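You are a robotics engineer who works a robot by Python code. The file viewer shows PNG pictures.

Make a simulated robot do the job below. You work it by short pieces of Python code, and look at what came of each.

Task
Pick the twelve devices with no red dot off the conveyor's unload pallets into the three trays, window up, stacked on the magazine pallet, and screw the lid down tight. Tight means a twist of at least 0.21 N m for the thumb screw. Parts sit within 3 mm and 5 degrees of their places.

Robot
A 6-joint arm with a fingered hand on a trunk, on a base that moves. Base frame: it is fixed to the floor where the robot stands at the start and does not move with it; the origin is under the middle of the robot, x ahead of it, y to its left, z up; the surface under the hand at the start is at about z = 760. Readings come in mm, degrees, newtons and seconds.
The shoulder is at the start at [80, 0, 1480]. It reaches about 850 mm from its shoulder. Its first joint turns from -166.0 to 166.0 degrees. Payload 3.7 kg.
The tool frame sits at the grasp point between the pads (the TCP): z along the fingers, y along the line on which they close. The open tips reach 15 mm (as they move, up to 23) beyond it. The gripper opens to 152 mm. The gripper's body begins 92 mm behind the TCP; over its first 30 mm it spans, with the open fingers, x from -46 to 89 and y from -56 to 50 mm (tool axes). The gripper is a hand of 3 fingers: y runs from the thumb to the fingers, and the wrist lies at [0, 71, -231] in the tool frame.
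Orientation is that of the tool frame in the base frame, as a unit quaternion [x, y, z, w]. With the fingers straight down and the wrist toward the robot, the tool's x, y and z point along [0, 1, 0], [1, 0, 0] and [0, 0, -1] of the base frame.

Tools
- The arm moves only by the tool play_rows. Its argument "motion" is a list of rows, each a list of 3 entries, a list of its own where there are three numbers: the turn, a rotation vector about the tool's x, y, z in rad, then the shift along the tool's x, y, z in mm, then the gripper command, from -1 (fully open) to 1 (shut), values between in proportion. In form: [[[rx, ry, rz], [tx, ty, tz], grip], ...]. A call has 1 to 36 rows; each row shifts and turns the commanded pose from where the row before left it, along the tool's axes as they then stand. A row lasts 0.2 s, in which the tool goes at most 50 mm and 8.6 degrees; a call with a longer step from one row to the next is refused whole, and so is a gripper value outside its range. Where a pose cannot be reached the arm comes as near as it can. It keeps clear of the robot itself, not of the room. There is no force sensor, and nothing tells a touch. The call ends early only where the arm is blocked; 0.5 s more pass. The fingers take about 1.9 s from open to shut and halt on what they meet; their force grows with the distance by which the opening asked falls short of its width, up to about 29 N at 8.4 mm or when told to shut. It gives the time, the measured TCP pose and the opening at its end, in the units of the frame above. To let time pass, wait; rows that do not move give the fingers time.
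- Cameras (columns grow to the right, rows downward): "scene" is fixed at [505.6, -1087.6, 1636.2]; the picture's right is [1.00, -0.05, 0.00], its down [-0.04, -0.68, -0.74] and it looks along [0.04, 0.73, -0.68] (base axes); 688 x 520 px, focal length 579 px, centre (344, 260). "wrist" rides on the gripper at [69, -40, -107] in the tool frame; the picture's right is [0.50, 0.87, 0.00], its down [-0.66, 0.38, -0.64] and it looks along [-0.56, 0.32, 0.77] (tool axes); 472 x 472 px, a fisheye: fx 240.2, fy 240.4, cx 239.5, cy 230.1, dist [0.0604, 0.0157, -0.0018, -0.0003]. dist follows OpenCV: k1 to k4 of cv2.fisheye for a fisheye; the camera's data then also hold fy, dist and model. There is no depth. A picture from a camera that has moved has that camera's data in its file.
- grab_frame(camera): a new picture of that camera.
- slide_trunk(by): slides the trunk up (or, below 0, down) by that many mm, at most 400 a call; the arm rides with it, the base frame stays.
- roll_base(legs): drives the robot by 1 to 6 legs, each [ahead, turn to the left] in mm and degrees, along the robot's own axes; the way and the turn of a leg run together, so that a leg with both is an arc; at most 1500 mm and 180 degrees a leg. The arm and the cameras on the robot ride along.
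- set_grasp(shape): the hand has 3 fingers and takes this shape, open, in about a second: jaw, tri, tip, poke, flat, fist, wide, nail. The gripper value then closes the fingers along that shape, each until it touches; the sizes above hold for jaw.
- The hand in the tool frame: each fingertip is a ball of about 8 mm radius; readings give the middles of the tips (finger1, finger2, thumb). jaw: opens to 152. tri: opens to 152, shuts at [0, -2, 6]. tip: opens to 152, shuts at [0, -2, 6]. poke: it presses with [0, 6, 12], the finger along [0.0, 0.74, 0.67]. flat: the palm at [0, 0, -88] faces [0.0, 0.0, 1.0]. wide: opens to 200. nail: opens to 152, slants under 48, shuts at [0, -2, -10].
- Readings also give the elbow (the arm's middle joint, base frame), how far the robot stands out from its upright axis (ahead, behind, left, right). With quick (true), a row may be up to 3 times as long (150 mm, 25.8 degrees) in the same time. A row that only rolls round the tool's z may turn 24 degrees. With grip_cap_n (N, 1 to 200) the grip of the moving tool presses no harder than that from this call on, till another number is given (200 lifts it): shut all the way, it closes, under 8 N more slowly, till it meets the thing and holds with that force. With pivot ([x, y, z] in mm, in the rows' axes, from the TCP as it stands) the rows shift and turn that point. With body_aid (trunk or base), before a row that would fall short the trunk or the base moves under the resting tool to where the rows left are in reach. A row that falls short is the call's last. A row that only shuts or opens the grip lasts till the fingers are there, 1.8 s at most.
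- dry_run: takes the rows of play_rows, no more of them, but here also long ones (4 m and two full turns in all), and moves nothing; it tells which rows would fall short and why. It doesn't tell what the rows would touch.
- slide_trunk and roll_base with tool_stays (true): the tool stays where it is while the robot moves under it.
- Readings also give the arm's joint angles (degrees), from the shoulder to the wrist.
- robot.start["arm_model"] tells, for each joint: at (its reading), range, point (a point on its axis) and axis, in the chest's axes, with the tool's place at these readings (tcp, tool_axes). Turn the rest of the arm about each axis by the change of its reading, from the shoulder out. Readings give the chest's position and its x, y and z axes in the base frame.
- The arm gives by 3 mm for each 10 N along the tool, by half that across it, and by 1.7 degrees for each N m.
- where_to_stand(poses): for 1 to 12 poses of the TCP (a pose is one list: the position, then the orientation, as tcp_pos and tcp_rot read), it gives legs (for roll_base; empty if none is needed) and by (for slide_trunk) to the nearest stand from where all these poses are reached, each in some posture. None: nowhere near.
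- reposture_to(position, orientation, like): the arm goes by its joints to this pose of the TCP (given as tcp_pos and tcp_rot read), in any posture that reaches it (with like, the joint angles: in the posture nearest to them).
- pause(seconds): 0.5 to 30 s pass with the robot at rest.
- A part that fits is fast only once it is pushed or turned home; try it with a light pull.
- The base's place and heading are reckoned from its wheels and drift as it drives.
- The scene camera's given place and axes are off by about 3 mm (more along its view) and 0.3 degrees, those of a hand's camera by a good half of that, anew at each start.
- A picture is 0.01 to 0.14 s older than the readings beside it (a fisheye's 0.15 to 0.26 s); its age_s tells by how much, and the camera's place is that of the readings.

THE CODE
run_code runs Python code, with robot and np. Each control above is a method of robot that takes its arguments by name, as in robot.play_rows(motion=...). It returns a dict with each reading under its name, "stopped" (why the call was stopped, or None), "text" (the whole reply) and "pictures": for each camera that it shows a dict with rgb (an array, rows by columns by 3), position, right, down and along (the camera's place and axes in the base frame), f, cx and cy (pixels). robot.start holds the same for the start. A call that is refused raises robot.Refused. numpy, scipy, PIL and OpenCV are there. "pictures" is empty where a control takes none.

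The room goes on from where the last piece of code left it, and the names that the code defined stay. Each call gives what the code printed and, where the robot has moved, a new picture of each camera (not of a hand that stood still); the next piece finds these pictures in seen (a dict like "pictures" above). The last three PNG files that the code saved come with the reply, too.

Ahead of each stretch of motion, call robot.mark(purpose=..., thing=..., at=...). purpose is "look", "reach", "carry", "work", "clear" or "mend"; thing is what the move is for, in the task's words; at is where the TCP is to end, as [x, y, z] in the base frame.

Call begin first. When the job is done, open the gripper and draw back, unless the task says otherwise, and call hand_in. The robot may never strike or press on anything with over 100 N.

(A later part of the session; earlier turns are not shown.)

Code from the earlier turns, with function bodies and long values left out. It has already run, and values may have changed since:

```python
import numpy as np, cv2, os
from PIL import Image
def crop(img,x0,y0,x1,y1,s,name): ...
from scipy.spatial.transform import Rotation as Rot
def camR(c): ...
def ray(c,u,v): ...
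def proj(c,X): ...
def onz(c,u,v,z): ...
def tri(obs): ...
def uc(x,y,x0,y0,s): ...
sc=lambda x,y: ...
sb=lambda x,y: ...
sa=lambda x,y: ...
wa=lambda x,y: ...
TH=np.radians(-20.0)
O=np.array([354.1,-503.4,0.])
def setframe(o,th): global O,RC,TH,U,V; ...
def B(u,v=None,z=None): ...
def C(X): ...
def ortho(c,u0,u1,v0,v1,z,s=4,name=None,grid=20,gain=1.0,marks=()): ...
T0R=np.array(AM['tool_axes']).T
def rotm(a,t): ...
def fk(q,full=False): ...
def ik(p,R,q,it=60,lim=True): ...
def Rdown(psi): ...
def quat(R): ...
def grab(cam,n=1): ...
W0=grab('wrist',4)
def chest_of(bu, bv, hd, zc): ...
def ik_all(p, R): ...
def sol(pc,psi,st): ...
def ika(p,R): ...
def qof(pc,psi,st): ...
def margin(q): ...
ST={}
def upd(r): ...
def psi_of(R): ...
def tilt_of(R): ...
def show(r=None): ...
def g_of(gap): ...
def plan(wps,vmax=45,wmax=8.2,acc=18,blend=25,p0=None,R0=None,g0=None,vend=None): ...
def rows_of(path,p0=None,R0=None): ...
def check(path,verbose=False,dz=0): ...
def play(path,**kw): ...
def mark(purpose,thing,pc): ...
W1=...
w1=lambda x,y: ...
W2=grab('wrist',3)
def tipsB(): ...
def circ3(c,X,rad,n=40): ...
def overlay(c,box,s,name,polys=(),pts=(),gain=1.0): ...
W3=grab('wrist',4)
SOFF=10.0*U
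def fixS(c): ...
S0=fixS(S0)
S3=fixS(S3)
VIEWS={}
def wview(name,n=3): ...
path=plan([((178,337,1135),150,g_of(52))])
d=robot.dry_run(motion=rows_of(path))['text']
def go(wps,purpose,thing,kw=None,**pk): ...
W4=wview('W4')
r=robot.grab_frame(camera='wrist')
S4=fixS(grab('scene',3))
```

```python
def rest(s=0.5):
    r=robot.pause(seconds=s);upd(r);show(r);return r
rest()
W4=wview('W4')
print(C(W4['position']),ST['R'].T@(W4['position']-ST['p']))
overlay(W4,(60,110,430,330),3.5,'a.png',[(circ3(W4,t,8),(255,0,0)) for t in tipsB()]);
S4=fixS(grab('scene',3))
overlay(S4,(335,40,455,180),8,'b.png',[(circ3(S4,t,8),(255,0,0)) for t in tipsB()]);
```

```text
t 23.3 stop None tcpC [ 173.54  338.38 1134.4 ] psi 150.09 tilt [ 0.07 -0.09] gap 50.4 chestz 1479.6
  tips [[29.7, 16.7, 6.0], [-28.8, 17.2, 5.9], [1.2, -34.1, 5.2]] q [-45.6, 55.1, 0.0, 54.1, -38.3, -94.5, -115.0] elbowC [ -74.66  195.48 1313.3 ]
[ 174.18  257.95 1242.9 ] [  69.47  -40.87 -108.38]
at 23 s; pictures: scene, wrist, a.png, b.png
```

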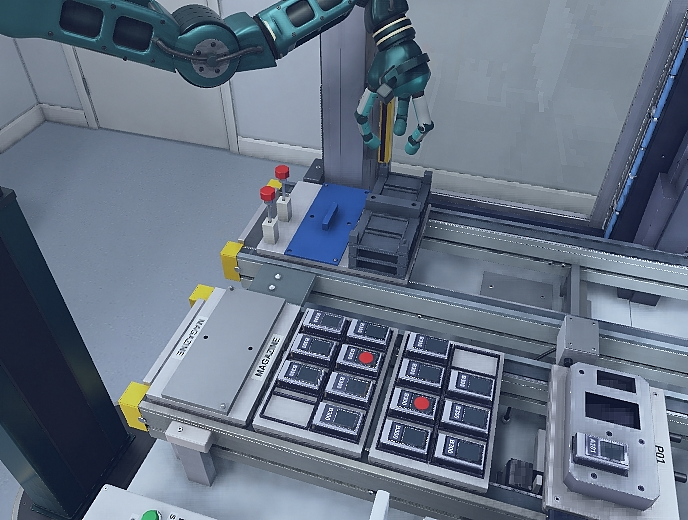

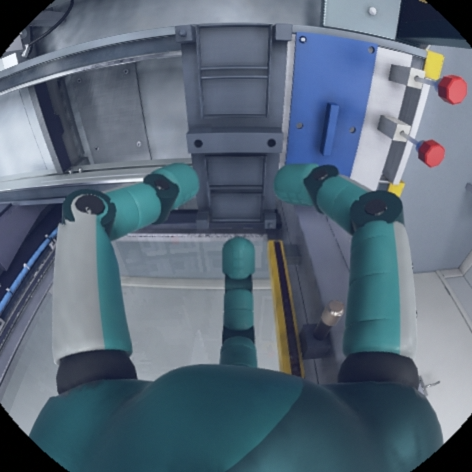

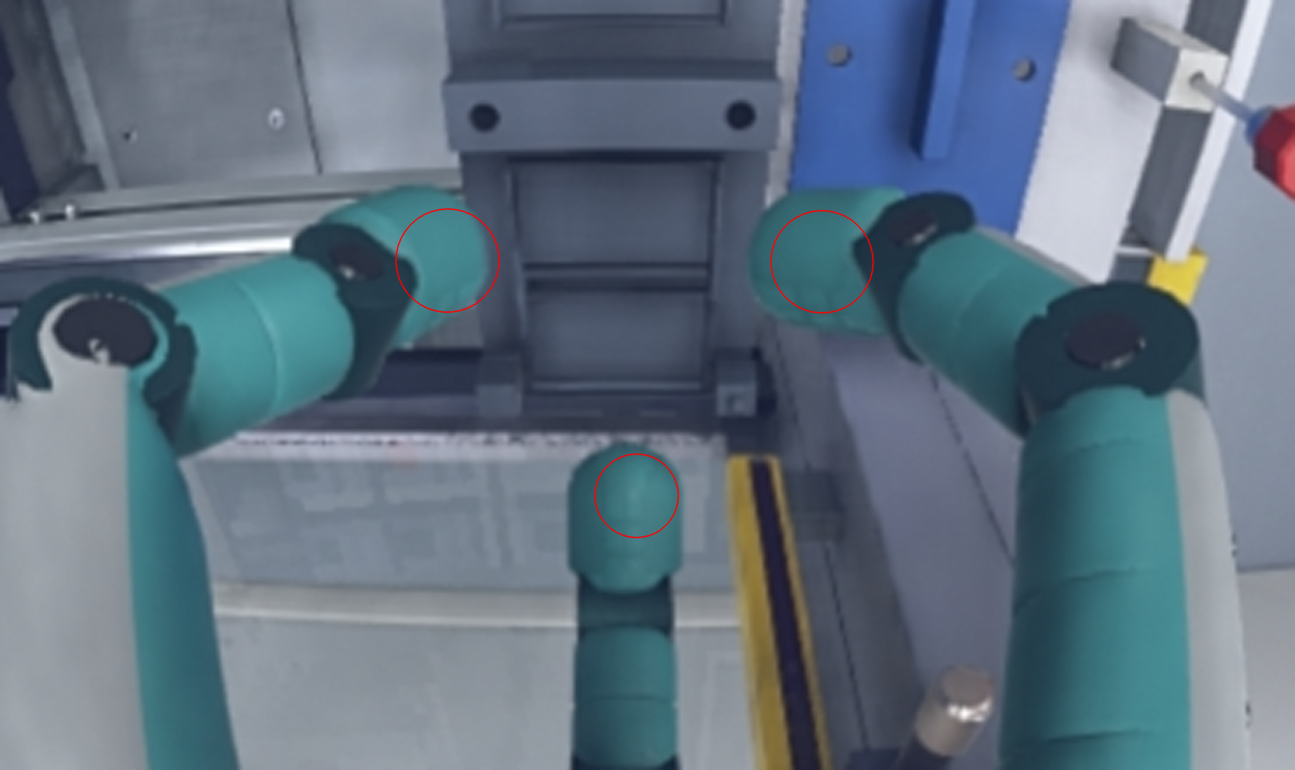

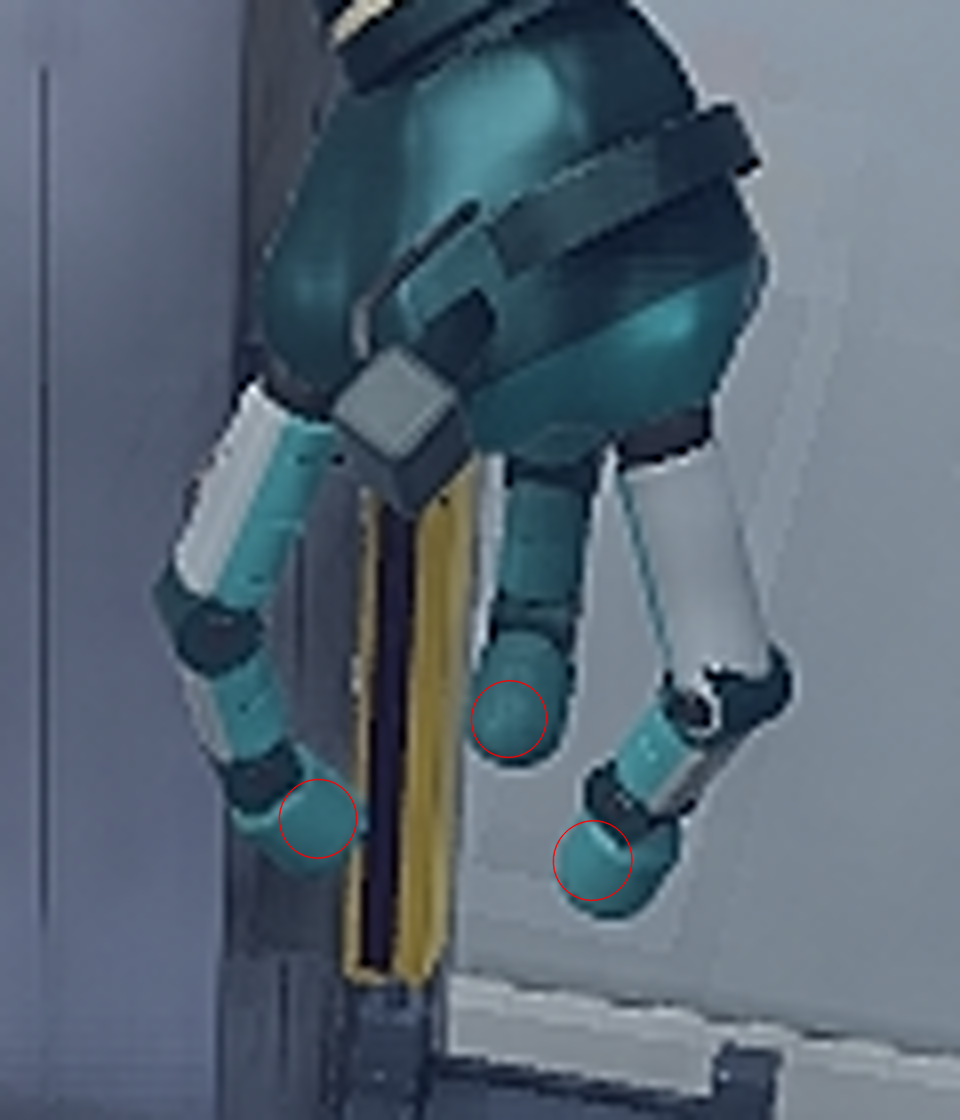

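```python
from scipy.optimize import least_squares
from scipy.ndimage import map_coordinates
def gray(c): return c['rgb'].astype(float).mean(2)
def blob(c,pc,rad,kind='dark',R=None,it=3,dbg=False):
    """centre of a round mark of radius rad lying level near conv point pc; returns pixel"""
    pc=np.array(pc,float);R=R or rad*1.9
    rgb=c['rgb'].astype(float)
    g={'dark':-rgb.mean(2),'bright':rgb.mean(2),'red':rgb[...,0]-rgb[...,1:].mean(2),'notblue':rgb[...,0]-rgb[...,2]}[kind]
    a=np.arange(-R,R+.01,R/25);du,dv=np.meshgrid(a,a);rr=np.hypot(du,dv)
    for _ in range(it):
        p=proj(c,B(pc+np.stack([du,dv,0*du],-1)));I=map_coordinates(g,[p[...,1],p[...,0]],order=1)
        bg=np.median(I[(rr>R*.8)&(rr<=R)]);pk=np.percentile(I[rr<R*.8],97);w=np.clip((I-bg)/(pk-bg)-0.35,0,0.35)*(rr<R*.9)
        pc[:2]+=[(w*du).sum()/w.sum(),(w*dv).sum()/w.sum()]
    if dbg:print('  blob',pc,'r',np.sqrt((w>0.15).sum()*(R/25)**2/np.pi))
    return proj(c,B(pc))
def shiftcam(c,d):
    c=dict(c);c['position']=np.array(c['position'])+d;return c
W0s=shiftcam(W0,SOFF);W1s=shiftcam(W1,SOFF)
print('chest',C(ST['cp']))
LM={'mL':((-38,0,932),3,'dark'),'mR':((38,0,932),3,'dark'),'b1':((8,183,907),4.5,'bright'),'b2':((8,154,907),4.5,'bright'),'r1':((215.6,27.3,942),11,'red'),'r2':((310.5,-26.5,942),11,'red'),
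'tL':((140,345,1000),4,'dark'),'tR':((216,345,1000),4,'dark'),'lL':((18,344,926),3.5,'notblue'),'lR':((94,344,926),3.5,'notblue'),'lc':((11.6,236,926),3.5,'notblue'),'lp':((100.4,236,926),3.5,'notblue')}
CAMS={'S':S0,'W0':W0s,'W1':W1s,'W2':W2,'W3':W3,'W4':W4}
VIS={'S':list(LM),'W0':['mL','mR','b1','b2','r1','r2','lc','lp'],'W1':['mL','mR','b1','b2','r1','r2'],'W2':['mL','mR','b1','b2','r1','r2'],'W3':['mL','mR','b1','b2','r1','r2'],'W4':['tL','tR','lL','lR','lc','lp','b1']}
OBS=[]
for cn,ls in VIS.items():
    print(cn)
    for l in ls:
        pc,rad,kind=LM[l];px=blob(CAMS[cn],pc,rad,kind,R=(16 if kind=='red' else 8),dbg=True);OBS.append((cn,l,px))
```

```text
chest [-374.18   -6.98 1479.6 ]
S
  blob [-37.28  -0.4  932.  ] r 3.1787464552899234
  blob [ 38.57  -0.35 932.  ] r 3.069191334499794
  blob [  7.86 183.39 907.  ] r 4.834311377179056
  blob [  8.19 154.54 907.  ] r 4.980436076762008
  blob [215.53  27.32 942.  ] r 10.238422848379923
  blob [310.65 -26.51 942.  ] r 10.206537305831182
  blob [ 140.71  341.82 1000.  ] r 4.1876095331022025
  blob [ 216.53  341.99 1000.  ] r 4.132764758475296
  blob [ 18.11 342.85 926.  ] r 4.279994389951199
  blob [ 94.04 342.44 926.  ] r 4.140644202728098
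  blob [  6.75 234.23 926.  ] r 3.5008134143085634
  blob [100.79 235.06 926.  ] r 3.1478340859941984
W0
  blob [-38.51  -0.68 932.  ] r 3.2396864377838934
  blob [ 37.98  -0.23 932.  ] r 2.9500588021552696
  blob [  7.91 183.74 907.  ] r 4.810655045324526
  blob [  8.2  153.93 907.  ] r 4.578049966740923
  blob [215.09  27.78 942.  ] r 9.98701621989139
  blob [310.23 -25.83 942.  ] r 9.587372383167397
  blob [ 11.64 235.23 926.  ] r 3.7870529745300465
  blob [104.65 236.68 926.  ] r 4.776657057153478
W1
  blob [-35.38  -1.84 932.  ] r 3.074496768597074
  blob [ 40.84  -1.78 932.  ] r 3.3142860770215954
  blob [ 12.54 182.83 907.  ] r 4.704461612385044
  blob [ 12.05 153.07 907.  ] r 4.950897809852831
  blob [219.23  26.02 942.  ] r 9.762560226570885
  blob [314.23 -27.86 942.  ] r 9.755880403533189
W2
  blob [-38.19  -0.66 932.  ] r 3.1889839905068027
  blob [ 38.38  -0.32 932.  ] r 3.1889839905068027
  blob [  8.63 183.76 907.  ] r 4.844414442278707
  blob [  9.16 154.07 907.  ] r 4.7286492351221225
  blob [217.11  27.11 942.  ] r 10.168142672043817
  blob [313.08 -27.26 942.  ] r 10.026104495398949
W3
  blob [-38.11  -0.89 932.  ] r 3.1061390783712777
  blob [ 38.2   -0.35 932.  ] r 3.0317933507005534
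  blob [  8.53 183.28 907.  ] r 4.86790671798208
  blob [  8.14 154.17 907.  ] r 4.617042966420605
  blob [215.82  26.56 942.  ] r 10.200148236469056
  blob [311.07 -27.26 942.  ] r 10.032604401751316
W4
  blob [ 141.4   341.99 1000.  ] r 4.396452533658877
  blob [ 217.91  342.33 1000.  ] r 4.385317557906143
  blob [ 18.79 341.44 926.  ] r 4.020831561161099
  blob [ 95.35 341.48 926.  ] r 4.0611618739815585
  blob [ 12.64 232.83 926.  ] r 3.9964380201822074
  blob [100.99 232.77 926.  ] r 3.713173357389624
  blob [  7.5  179.82 907.  ] r 3.96778934959271
at 23 s; pictures: none, as the robot has not moved
```

```python
mark('reach','top tray',(173.5,338.4,1040))
r=robot.slide_trunk(by=-95);upd(r);show(r)
rest()
W5=wview('W5')
print(C(W5['position']),ST['R'].T@(W5['position']-ST['p']))
for l in('tL','tR'): blob(W5,LM[l][0],4,'dark',R=8,dbg=True)
crop(W5['rgb'],0,0,472,472,2.5,'a.png')
ortho(W5,110,250,230,470,979,4.5,'b.png',grid=10,gain=1.3);
```

```text
t 24.9 stop None tcpC [ 172.36  337.53 1042.4 ] psi 150.09 tilt [ 0.15 -0.18] gap 50.8 chestz 1383.9
  tips [[29.7, 16.7, 6.0], [-28.8, 17.2, 5.9], [0.0, -35.1, 6.2]] q [-45.7, 55.1, 0.0, 54.4, -38.3, -94.7, -115.1] elbowC [ -75.5   199.85 1215.5 ]
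t 25.4 stop None tcpC [ 172.82  338.01 1042.3 ] psi 150.09 tilt [ 0.15 -0.18] gap 50.8 chestz 1383.9
  tips [[29.7, 16.7, 6.0], [-28.8, 17.2, 5.9], [0.0, -35.1, 6.2]] q [-45.7, 55.1, 0.0, 54.4, -38.3, -94.7, -115.1] elbowC [ -75.5   199.85 1215.5 ]
[ 173.02  258.8  1149.3 ] [  68.71  -40.07 -106.76]
  blob [ 143.2   342.36 1000.  ] r 3.859518633426404
  blob [ 224.56  343.65 1000.  ] r 5.5470366984443
at 25 s; pictures: scene, wrist, a.png, b.png
```

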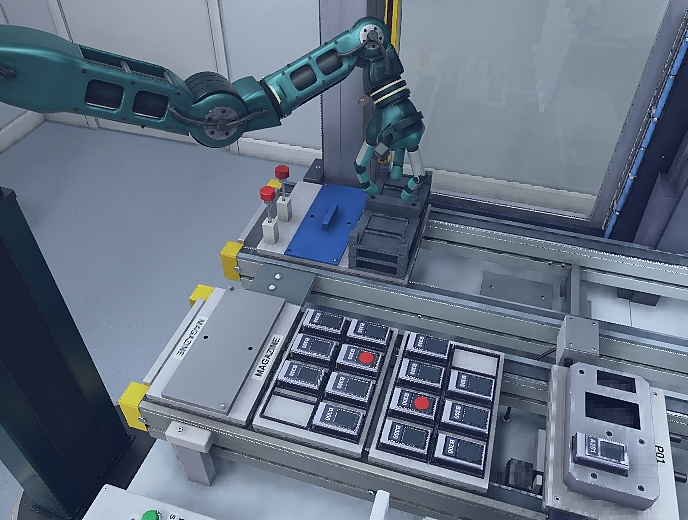

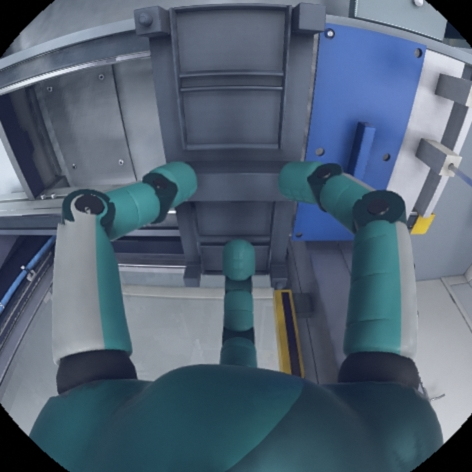

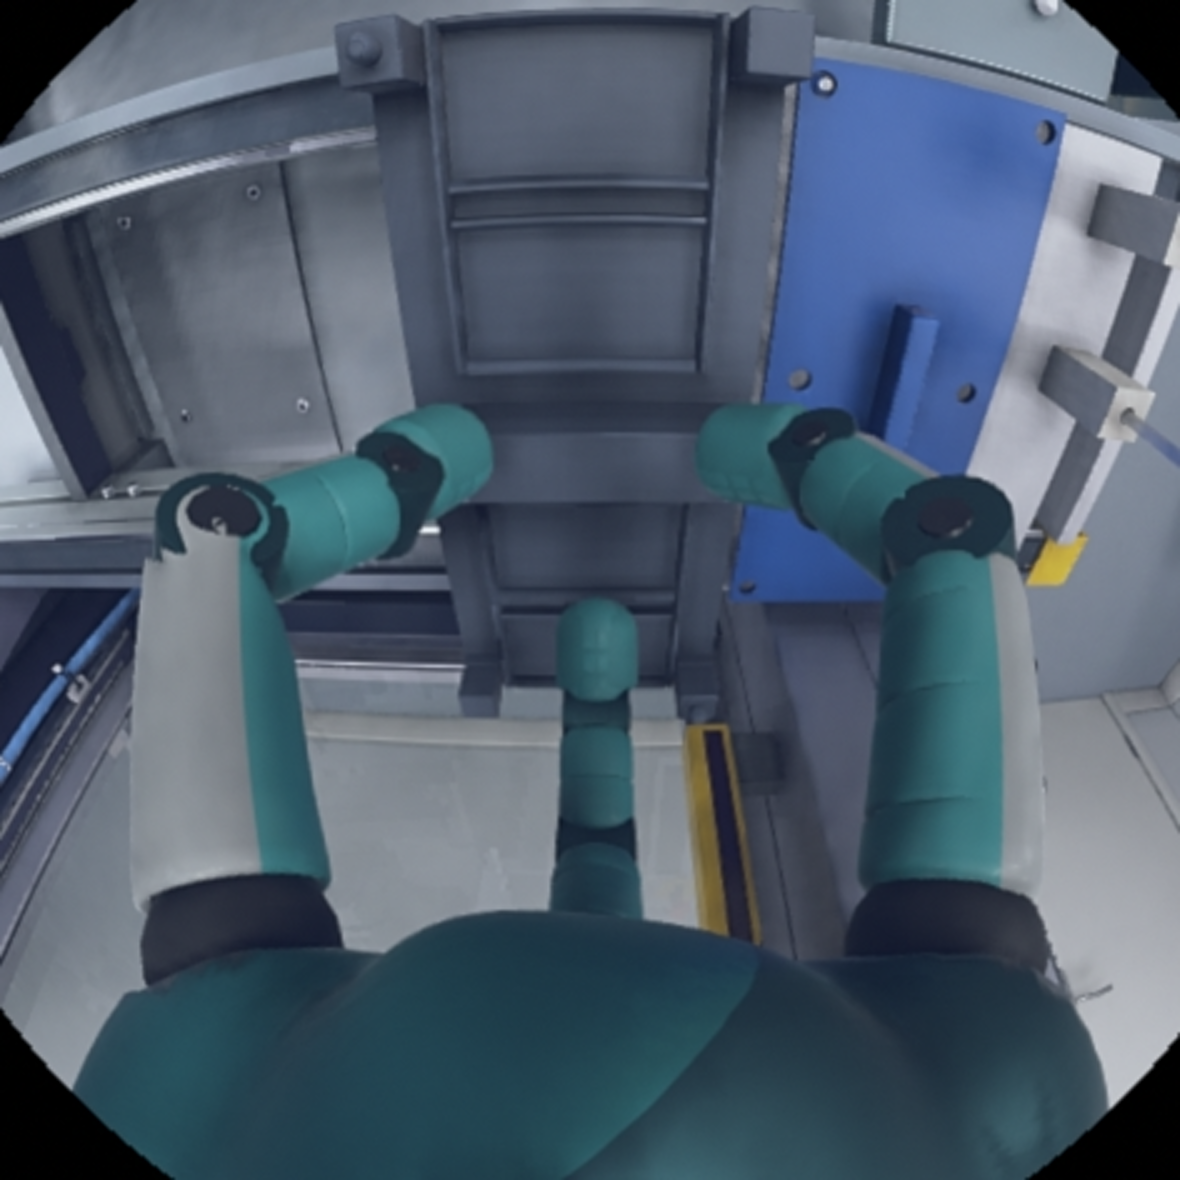

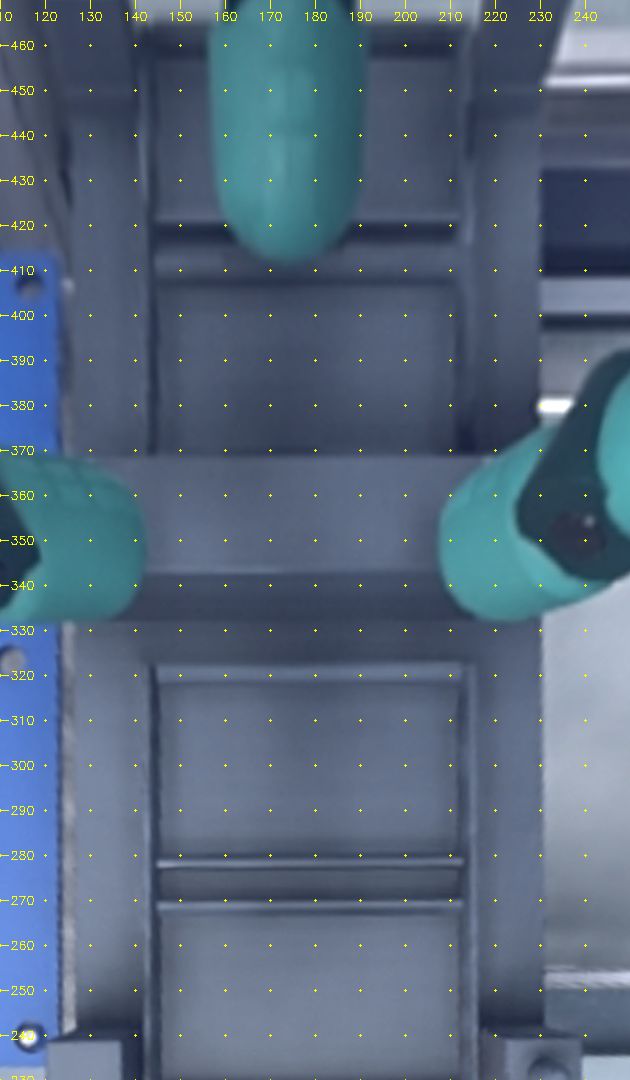

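```python
go([((178.7,335.8,1022),150,None),((178.7,335.8,1000.5),150,None)],'reach','top tray',vmax=16,acc=8,blend=8,vend=4)
def grip(g,n=1,**kw):
    r=robot.play_rows(motion=[[[0,0,0],[0,0,0],float(g)]]*n,**kw);upd(r);ST['g']=g;show(r);return r
W6=wview('W6',1)
crop(W6['rgb'],100,100,380,330,4,'b.png')
```

```text
margins [21, 23, 25, 26, 27]
t 26.7 stop None tcpC [179.59 336.65 999.5 ] psi 150.13 tilt [-0.06  0.25] gap 50.8 chestz 1383.9
  tips [[29.7, 16.7, 6.0], [-28.8, 17.2, 5.9], [0.0, -35.1, 6.2]] q [-44.9, 54.4, 0.0, 46.8, -37.6, -87.6, -110.4] elbowC [ -76.13  191.64 1214.  ]
  err [ 0.89  0.85 -1.  ]
at 27 s; pictures: scene, wrist, b.png
```

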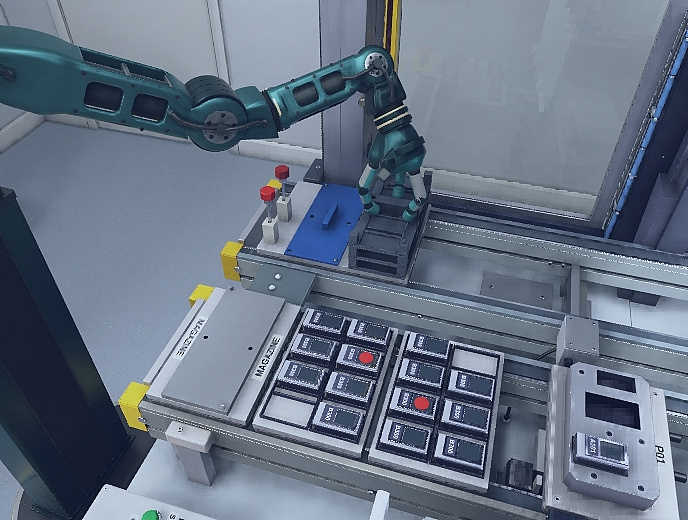

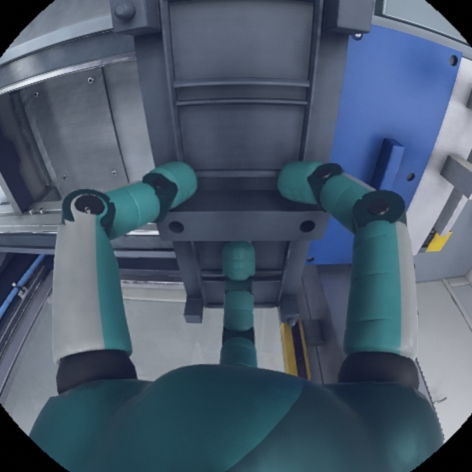

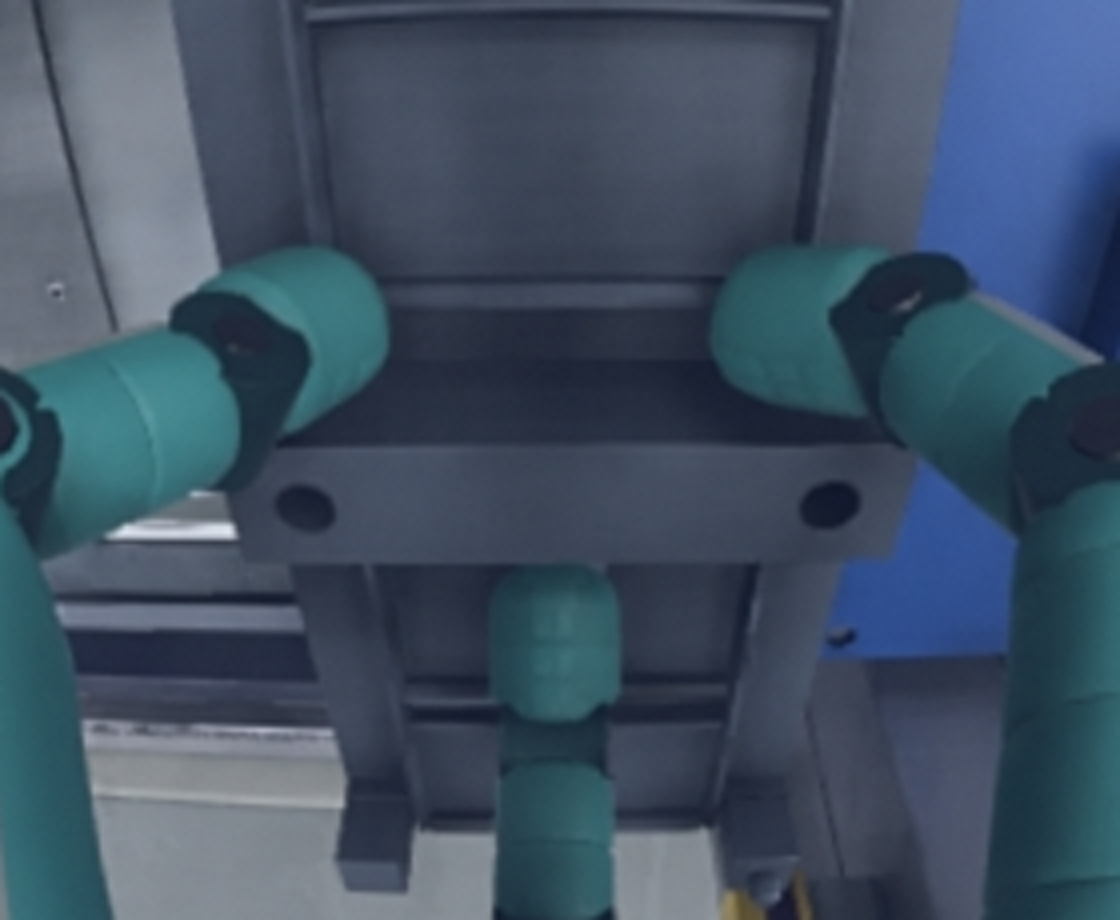

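```python
s40,c40=np.sin(np.radians(40)),np.cos(np.radians(40));c30=np.cos(np.radians(30))
HEp=np.array([69.28,-40,-107.2]);HER=np.array([[.5,c30,0],[-c40*c30,c40*.5,-s40],[-s40*c30,s40*.5,c40]]).T
def camat(c,p,R):
    c=dict(c);c['position']=p+R@HEp;M=R@HER;c['right'],c['down'],c['along']=M.T;return c
def two(c,pa,pb,z,sep=76.,rad=4,kind='dark',R=7.5):
    a=blob(c,(*pa,z),rad,kind,R=R);b=blob(c,(*pb,z),rad,kind,R=R)
    A,Bb=C(onz(c,*a,z)),C(onz(c,*b,z));cz=C(c['position']);k=sep/np.linalg.norm(A-Bb)
    A=cz+(A-cz)*k;Bb=cz+(Bb-cz)*k
    return (A+Bb)/2,np.degrees(np.arctan2(*(Bb-A)[[1,0]]))
nom=lambda c,pc,psi=150:camat(c,B(*pc),Rdown(psi))
print('before',two(nom(W6,(178.7,335.8,1000.5)),(141,343),(217,343),1001))
mark('reach','top tray',(178.7,335.8,1000.5))
grip(1.0,2)
W7=wview('W7',2)
print('after',two(nom(W7,(178.7,335.8,1000.5)),(141,343),(217,343),1001))
crop(W7['rgb'],100,100,380,330,4,'b.png')
```

```text
before (array([ 177.59,  341.69, 1001.88]), np.float64(0.39478112308720426))
t 28.4 stop None tcpC [179.5  335.44 999.  ] psi 150.13 tilt [-0.06  0.25] gap 24.1 chestz 1383.9
  tips [[13.5, 7.7, 8.7], [-25.0, 13.6, 6.4], [0.5, -22.7, 6.7]] q [-44.9, 54.3, 0.0, 46.9, -37.6, -87.7, -110.5] elbowC [ -76.13  191.64 1214.  ]
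after (array([ 175.1 ,  333.17, 1013.55]), np.float64(3.783601572467592))
at 29 s; pictures: scene, wrist, b.png
```

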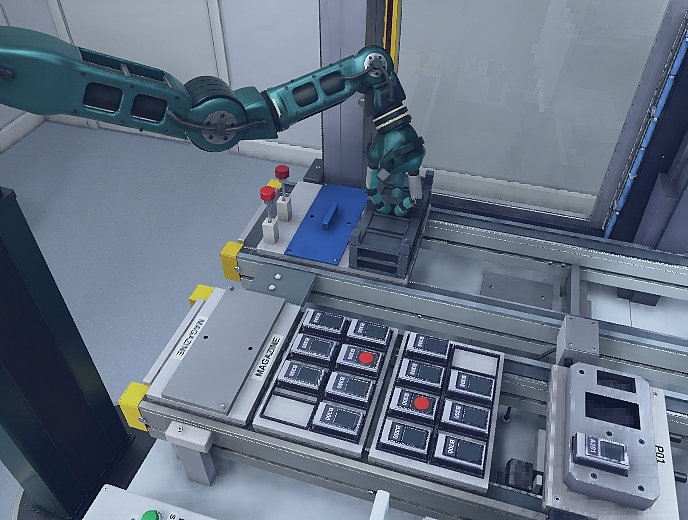

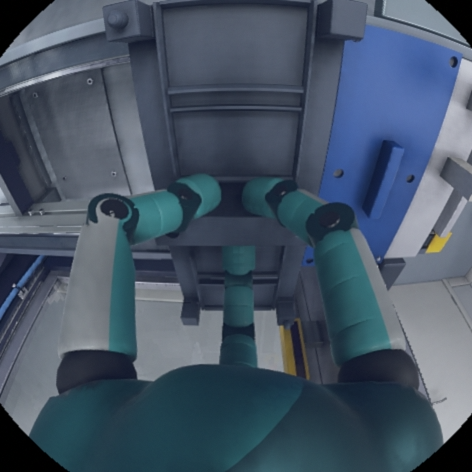

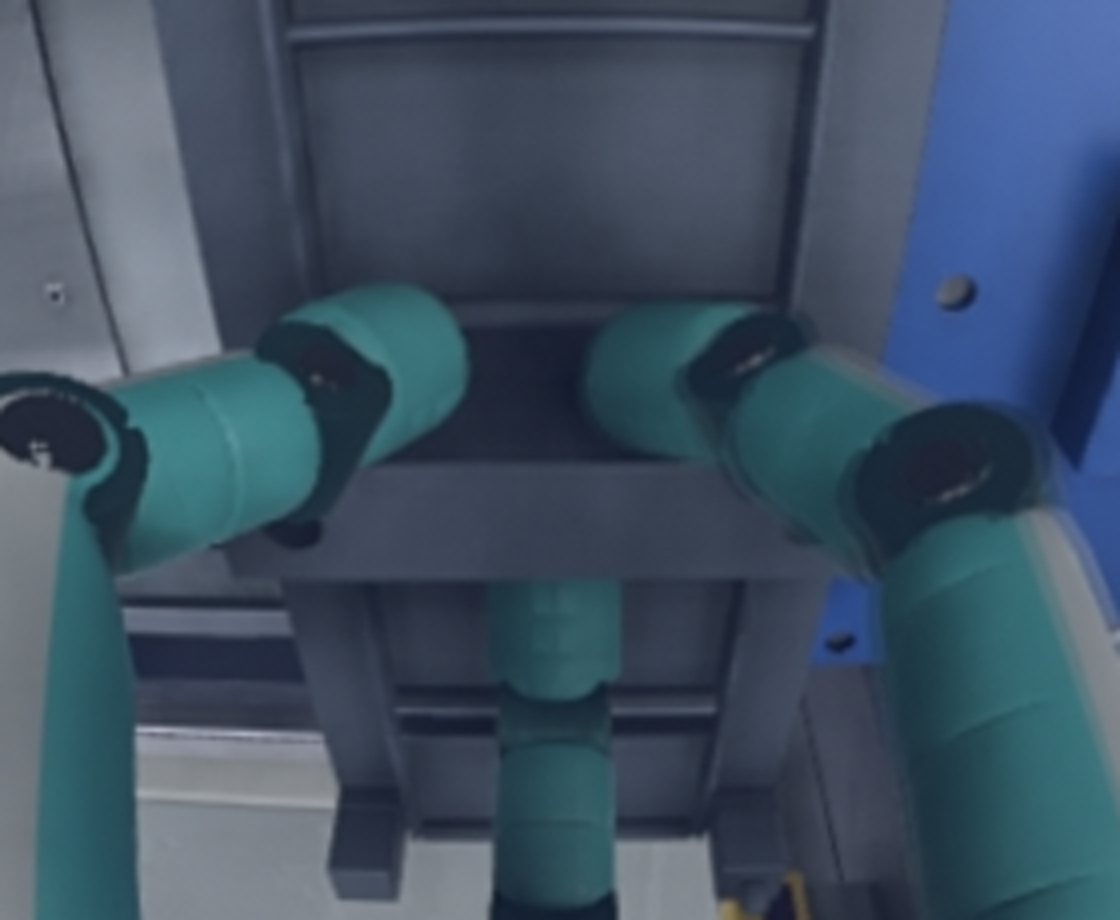

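```python
rest()
W7=wview('W7',2);S7=fixS(grab('scene',2))
crop(W7['rgb'],100,100,380,330,4,'a.png')
a=ortho(nom(W6,(178.7,335.8,1000.5)),110,250,215,470,980,4,None,grid=10,gain=1.3)
b=ortho(nom(W7,(178.7,335.8,1000.5)),110,250,215,470,980,4,None,grid=10,gain=1.3)
Image.fromarray(np.hstack([a,b])).save('b.png')
a=overlay(S0,(335,155,445,290),5,None,gain=1.4);b=overlay(S7,(335,155,445,290),5,None,gain=1.4)
Image.fromarray(np.hstack([a,b])).save('c.png')
```

```text
t 29.4 stop None tcpC [178.   332.55 999.2 ] psi 149.99 tilt [-0.38  0.28] gap 20.8 chestz 1383.9
  tips [[5.6, 4.1, 6.3], [-23.5, 14.1, 4.9], [-0.4, -8.1, 0.1]] q [-44.8, 54.1, 0.0, 47.1, -37.4, -87.7, -110.6] elbowC [ -76.84  192.13 1212.8 ]
at 29 s; pictures: scene, wrist, a.png, b.png, c.png
```

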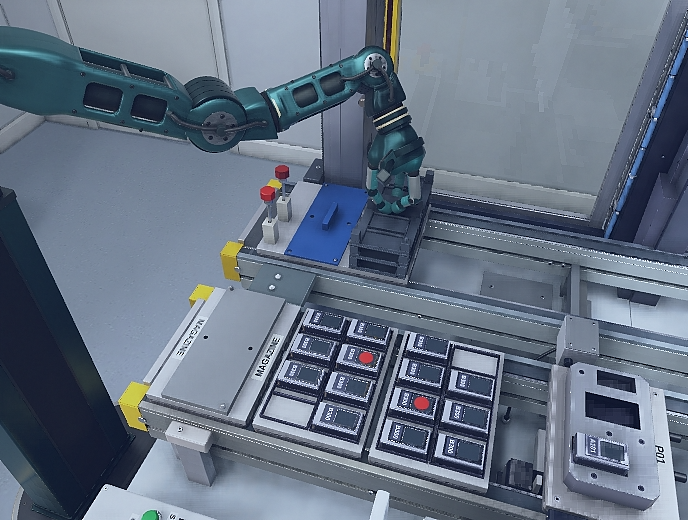

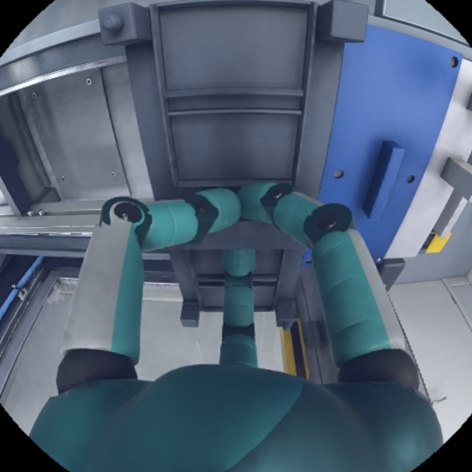

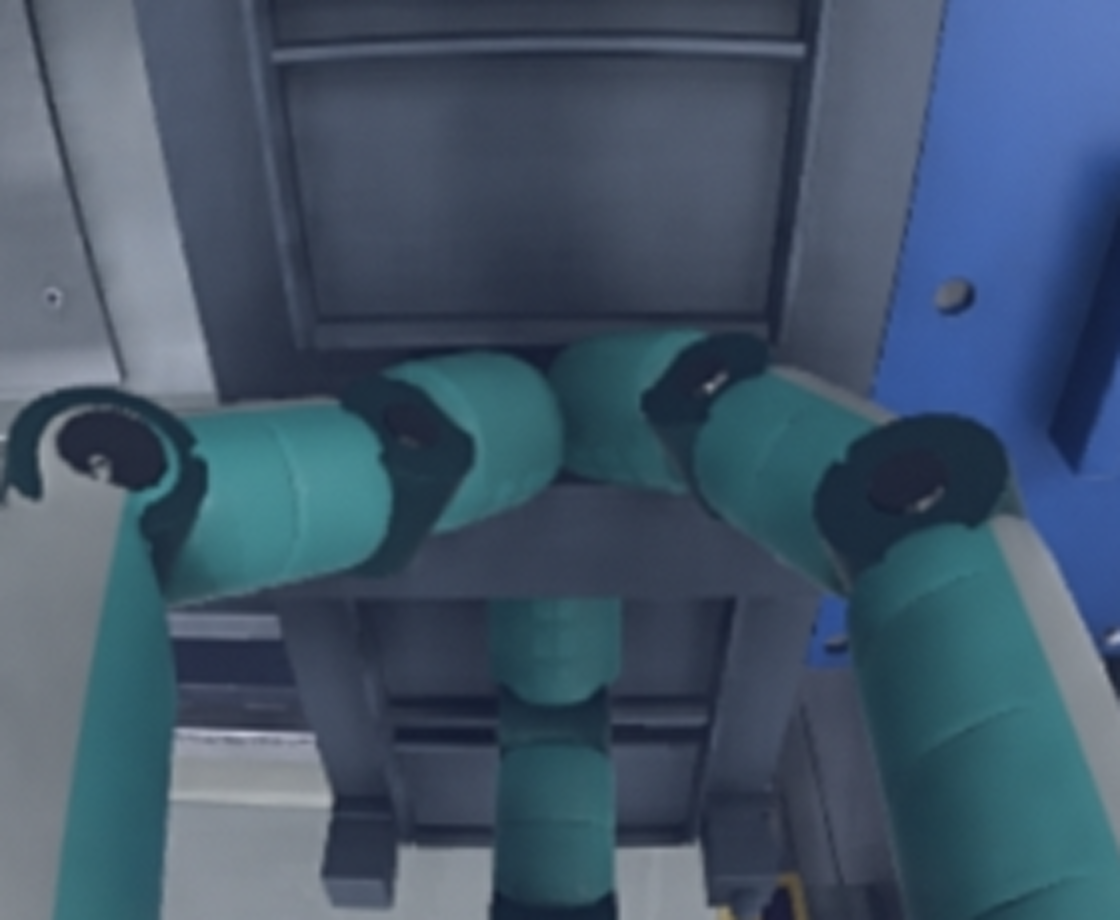

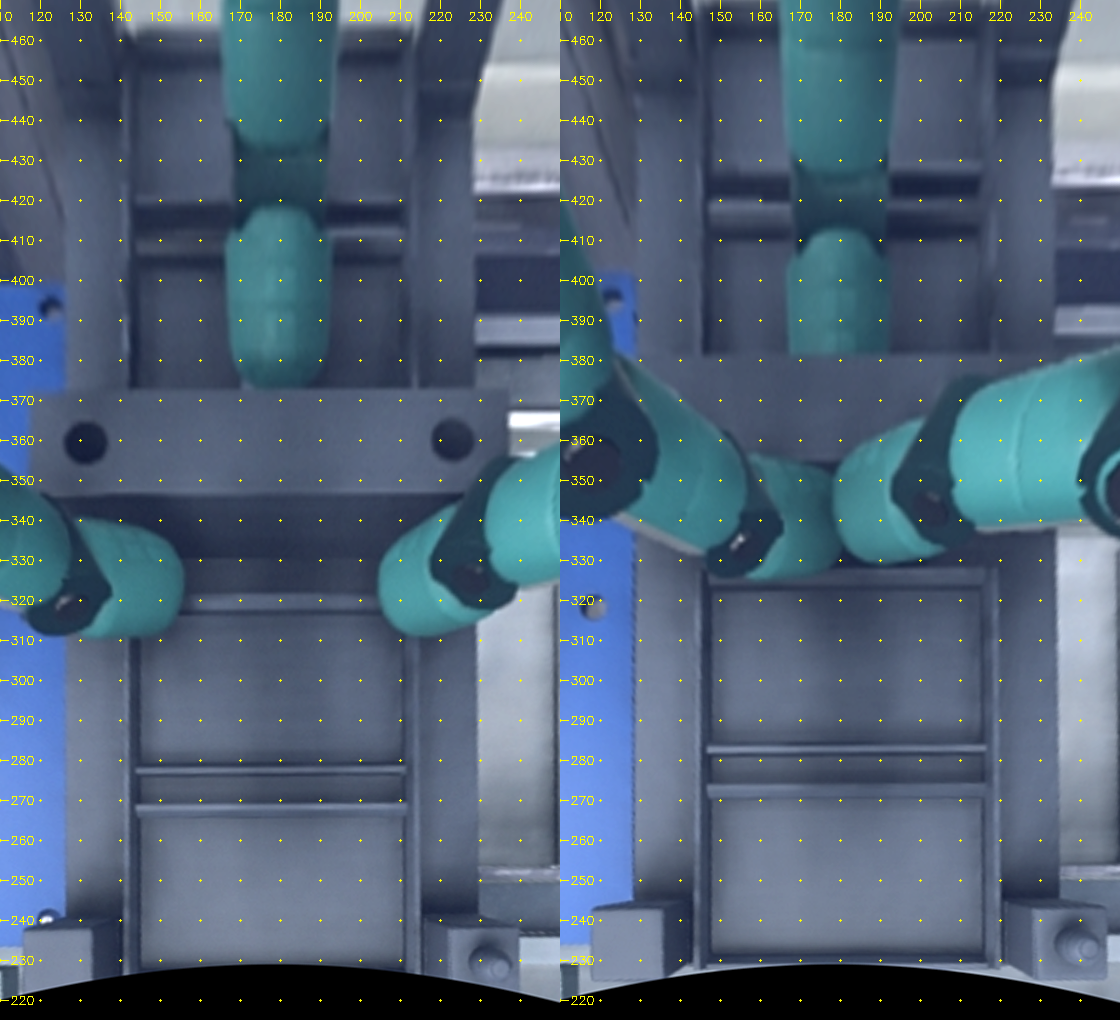

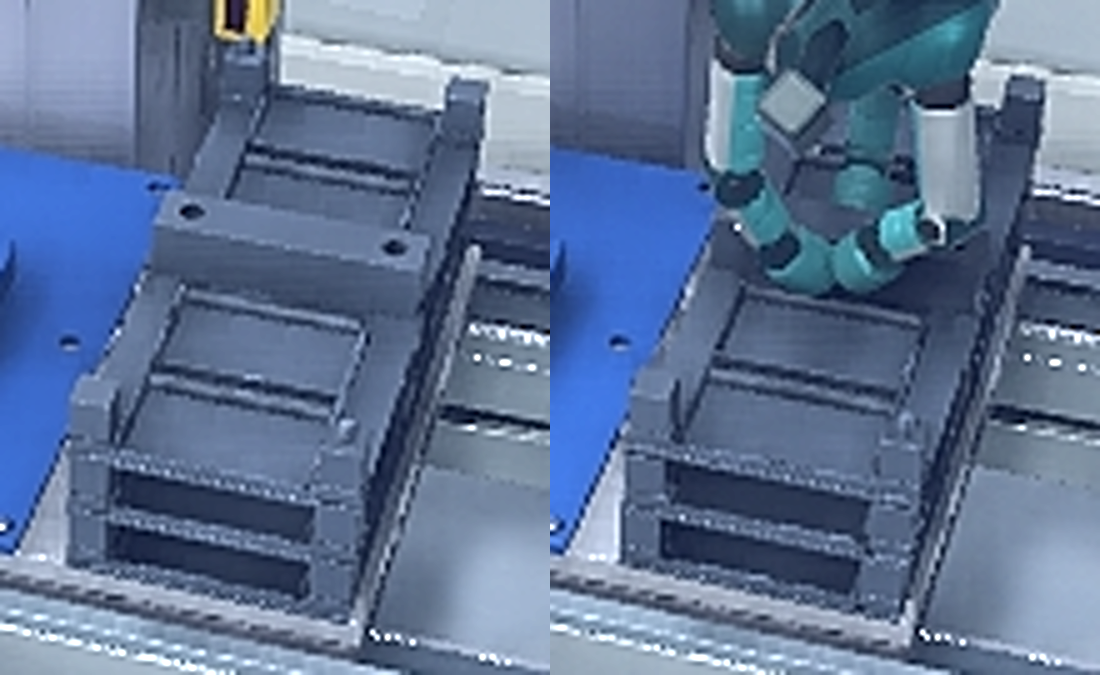

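```python
mark('mend','top tray',(178.7,335.8,1000.5))
grip(g_of(26),1)
rest()
W8=wview('W8',2);S7=fixS(grab('scene',2))
crop(W8['rgb'],100,100,380,330,4,'a.png')
a=ortho(nom(W6,(178.7,335.8,1000.5)),110,250,215,470,980,4,None,grid=10,gain=1.3)
b=ortho(nom(W8,(178.7,335.8,1000.5)),110,250,215,470,980,4,None,grid=10,gain=1.3)
Image.fromarray(np.hstack([a,b])).save('b.png')
```

```text
t 30.2 stop None tcpC [178.6  332.35 999.6 ] psi 149.99 tilt [-0.22  0.26] gap 24.3 chestz 1385.0
  tips [[9.3, 5.0, 5.3], [-26.8, 16.2, 7.8], [0.2, -10.2, 0.5]] q [-44.8, 54.2, 0.0, 47.1, -37.6, -87.7, -110.5] elbowC [ -76.84  192.13 1212.8 ]
t 30.8 stop None tcpC [177.95 334.45 999.1 ] psi 149.99 tilt [-0.22  0.26] gap 25.1 chestz 1385.0
  tips [[9.3, 5.0, 5.3], [-26.5, 15.6, 6.6], [0.2, -10.2, 0.5]] q [-44.8, 54.2, 0.0, 47.0, -37.6, -87.7, -110.5] elbowC [ -77.71  192.77 1214.3 ]
at 31 s; pictures: scene, wrist, a.png, b.png
```

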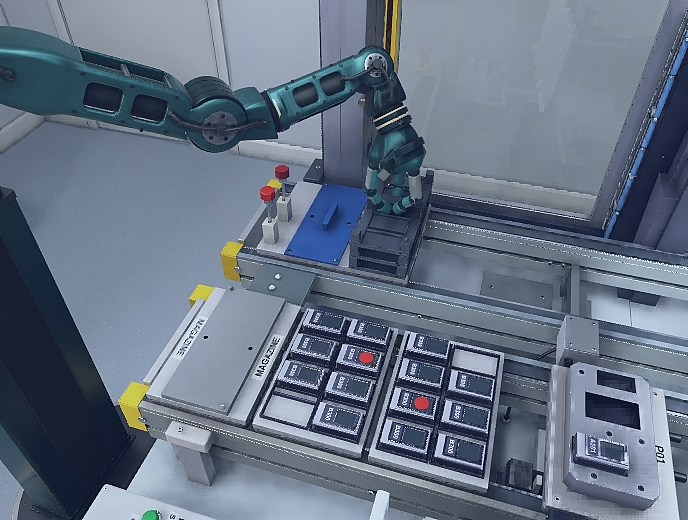

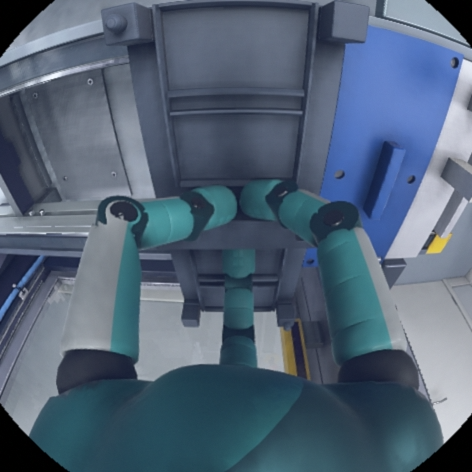

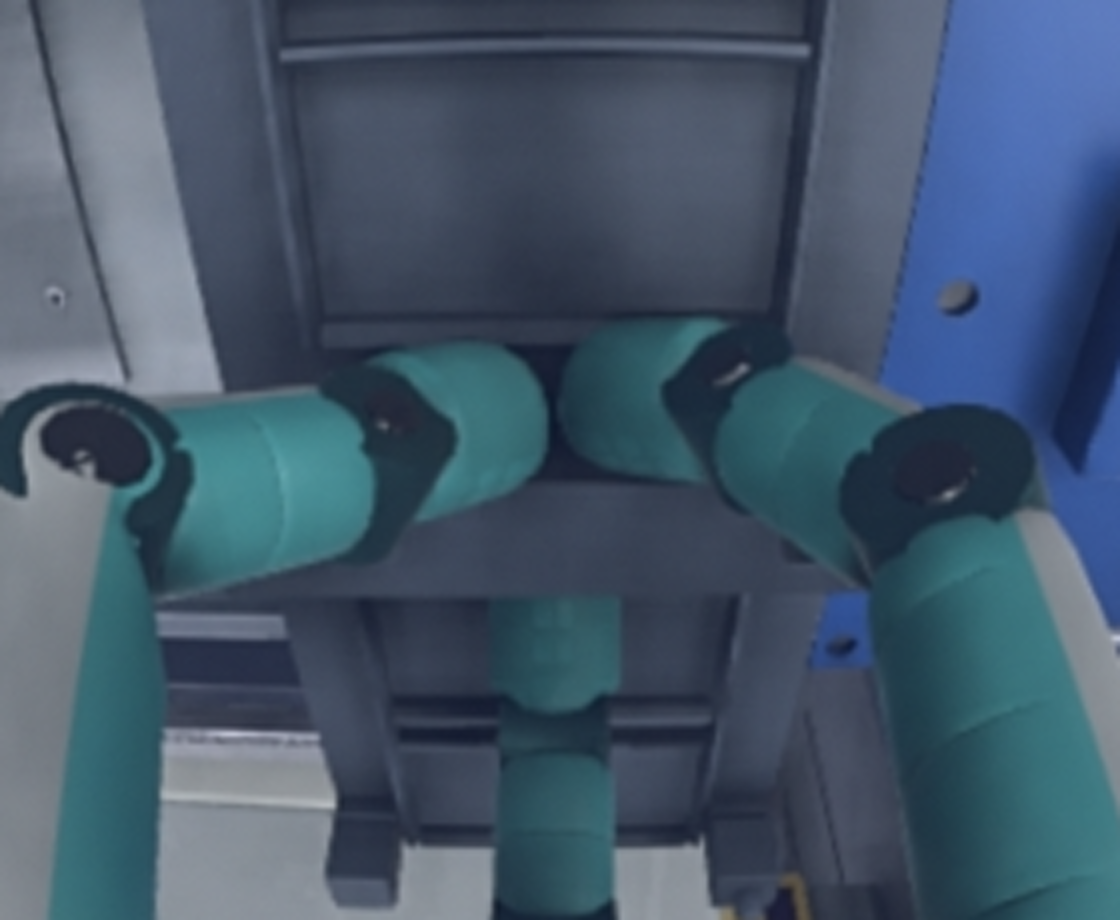

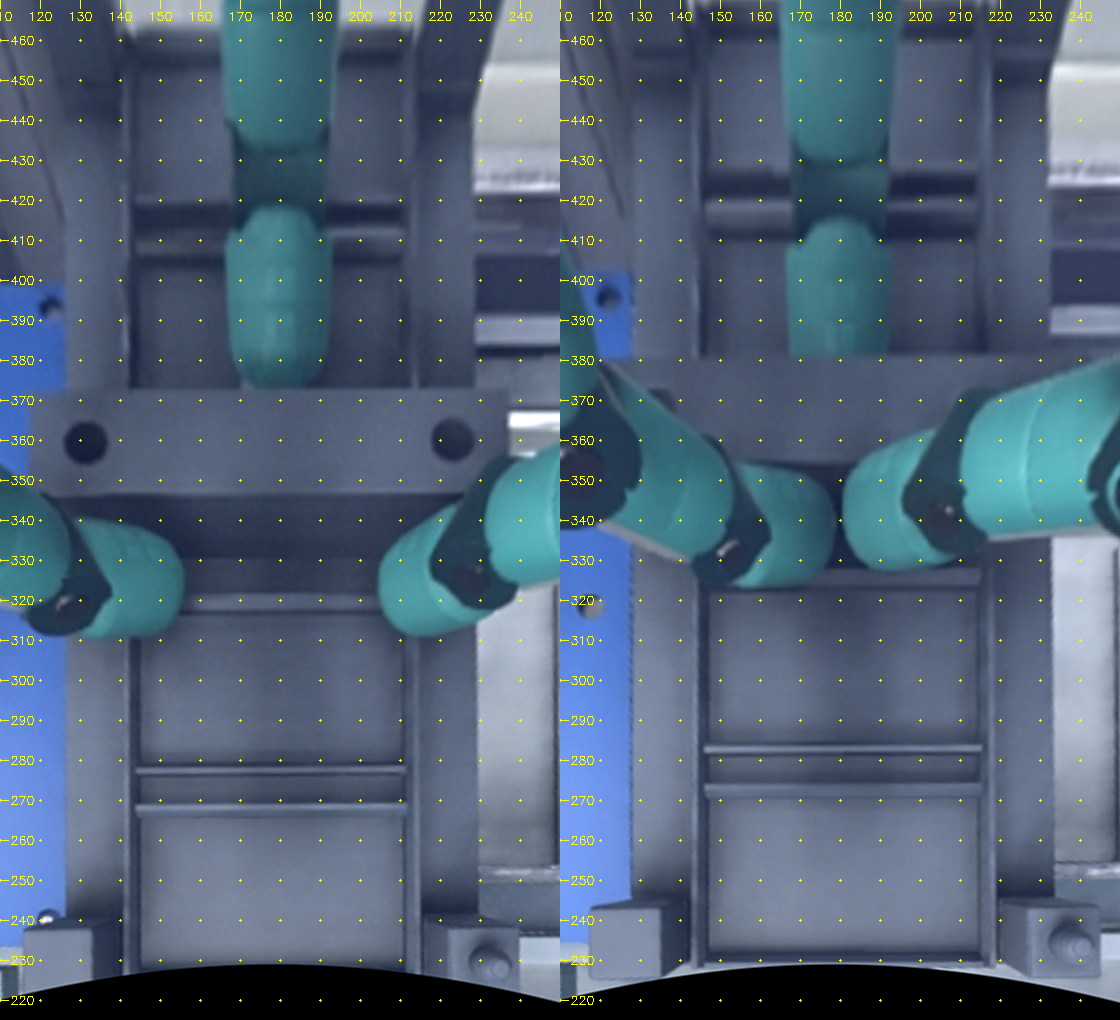

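```python
def radii(r=None):
    t=np.array((r or ST['r'])['fingertips']);return np.round(np.hypot(t[:,0],t[:,1]),1),t[:,2]
mark('mend','top tray',(178.7,335.8,1000.5))
grip(g_of(46),1);print(radii())
rest();print(radii())
W9=wview('W9',2)
print(two(nom(W9,(178.7,335.8,1000.5)),(141,343),(217,343),1001))
crop(W9['rgb'],100,100,380,330,4,'a.png')
```

```text
t 32.0 stop None tcpC [179.28 336.64 999.1 ] psi 150.13 tilt [-0.22  0.26] gap 47.0 chestz 1384.4
  tips [[28.5, 15.8, 6.1], [-28.0, 16.0, 5.8], [0.4, -30.8, 6.1]] q [-44.9, 54.5, 0.0, 46.6, -37.6, -87.5, -110.3] elbowC [ -77.57  190.9  1213.2 ]
(array([32.6, 32.2, 30.8]), array([6.1, 5.8, 6.1]))
t 32.5 stop None tcpC [179.29 336.32 999.1 ] psi 150.13 tilt [-0.22  0.26] gap 46.5 chestz 1384.4
  tips [[28.5, 15.8, 6.1], [-26.6, 15.3, 5.2], [0.4, -30.8, 6.1]] q [-44.9, 54.5, 0.0, 46.6, -37.6, -87.5, -110.3] elbowC [ -77.57  190.9  1213.2 ]
(array([32.6, 30.7, 30.8]), array([6.1, 5.2, 6.1]))
(array([ 180.11,  343.87, 1003.84]), np.float64(0.17466077648961784))
at 32 s; pictures: scene, wrist, a.png
```

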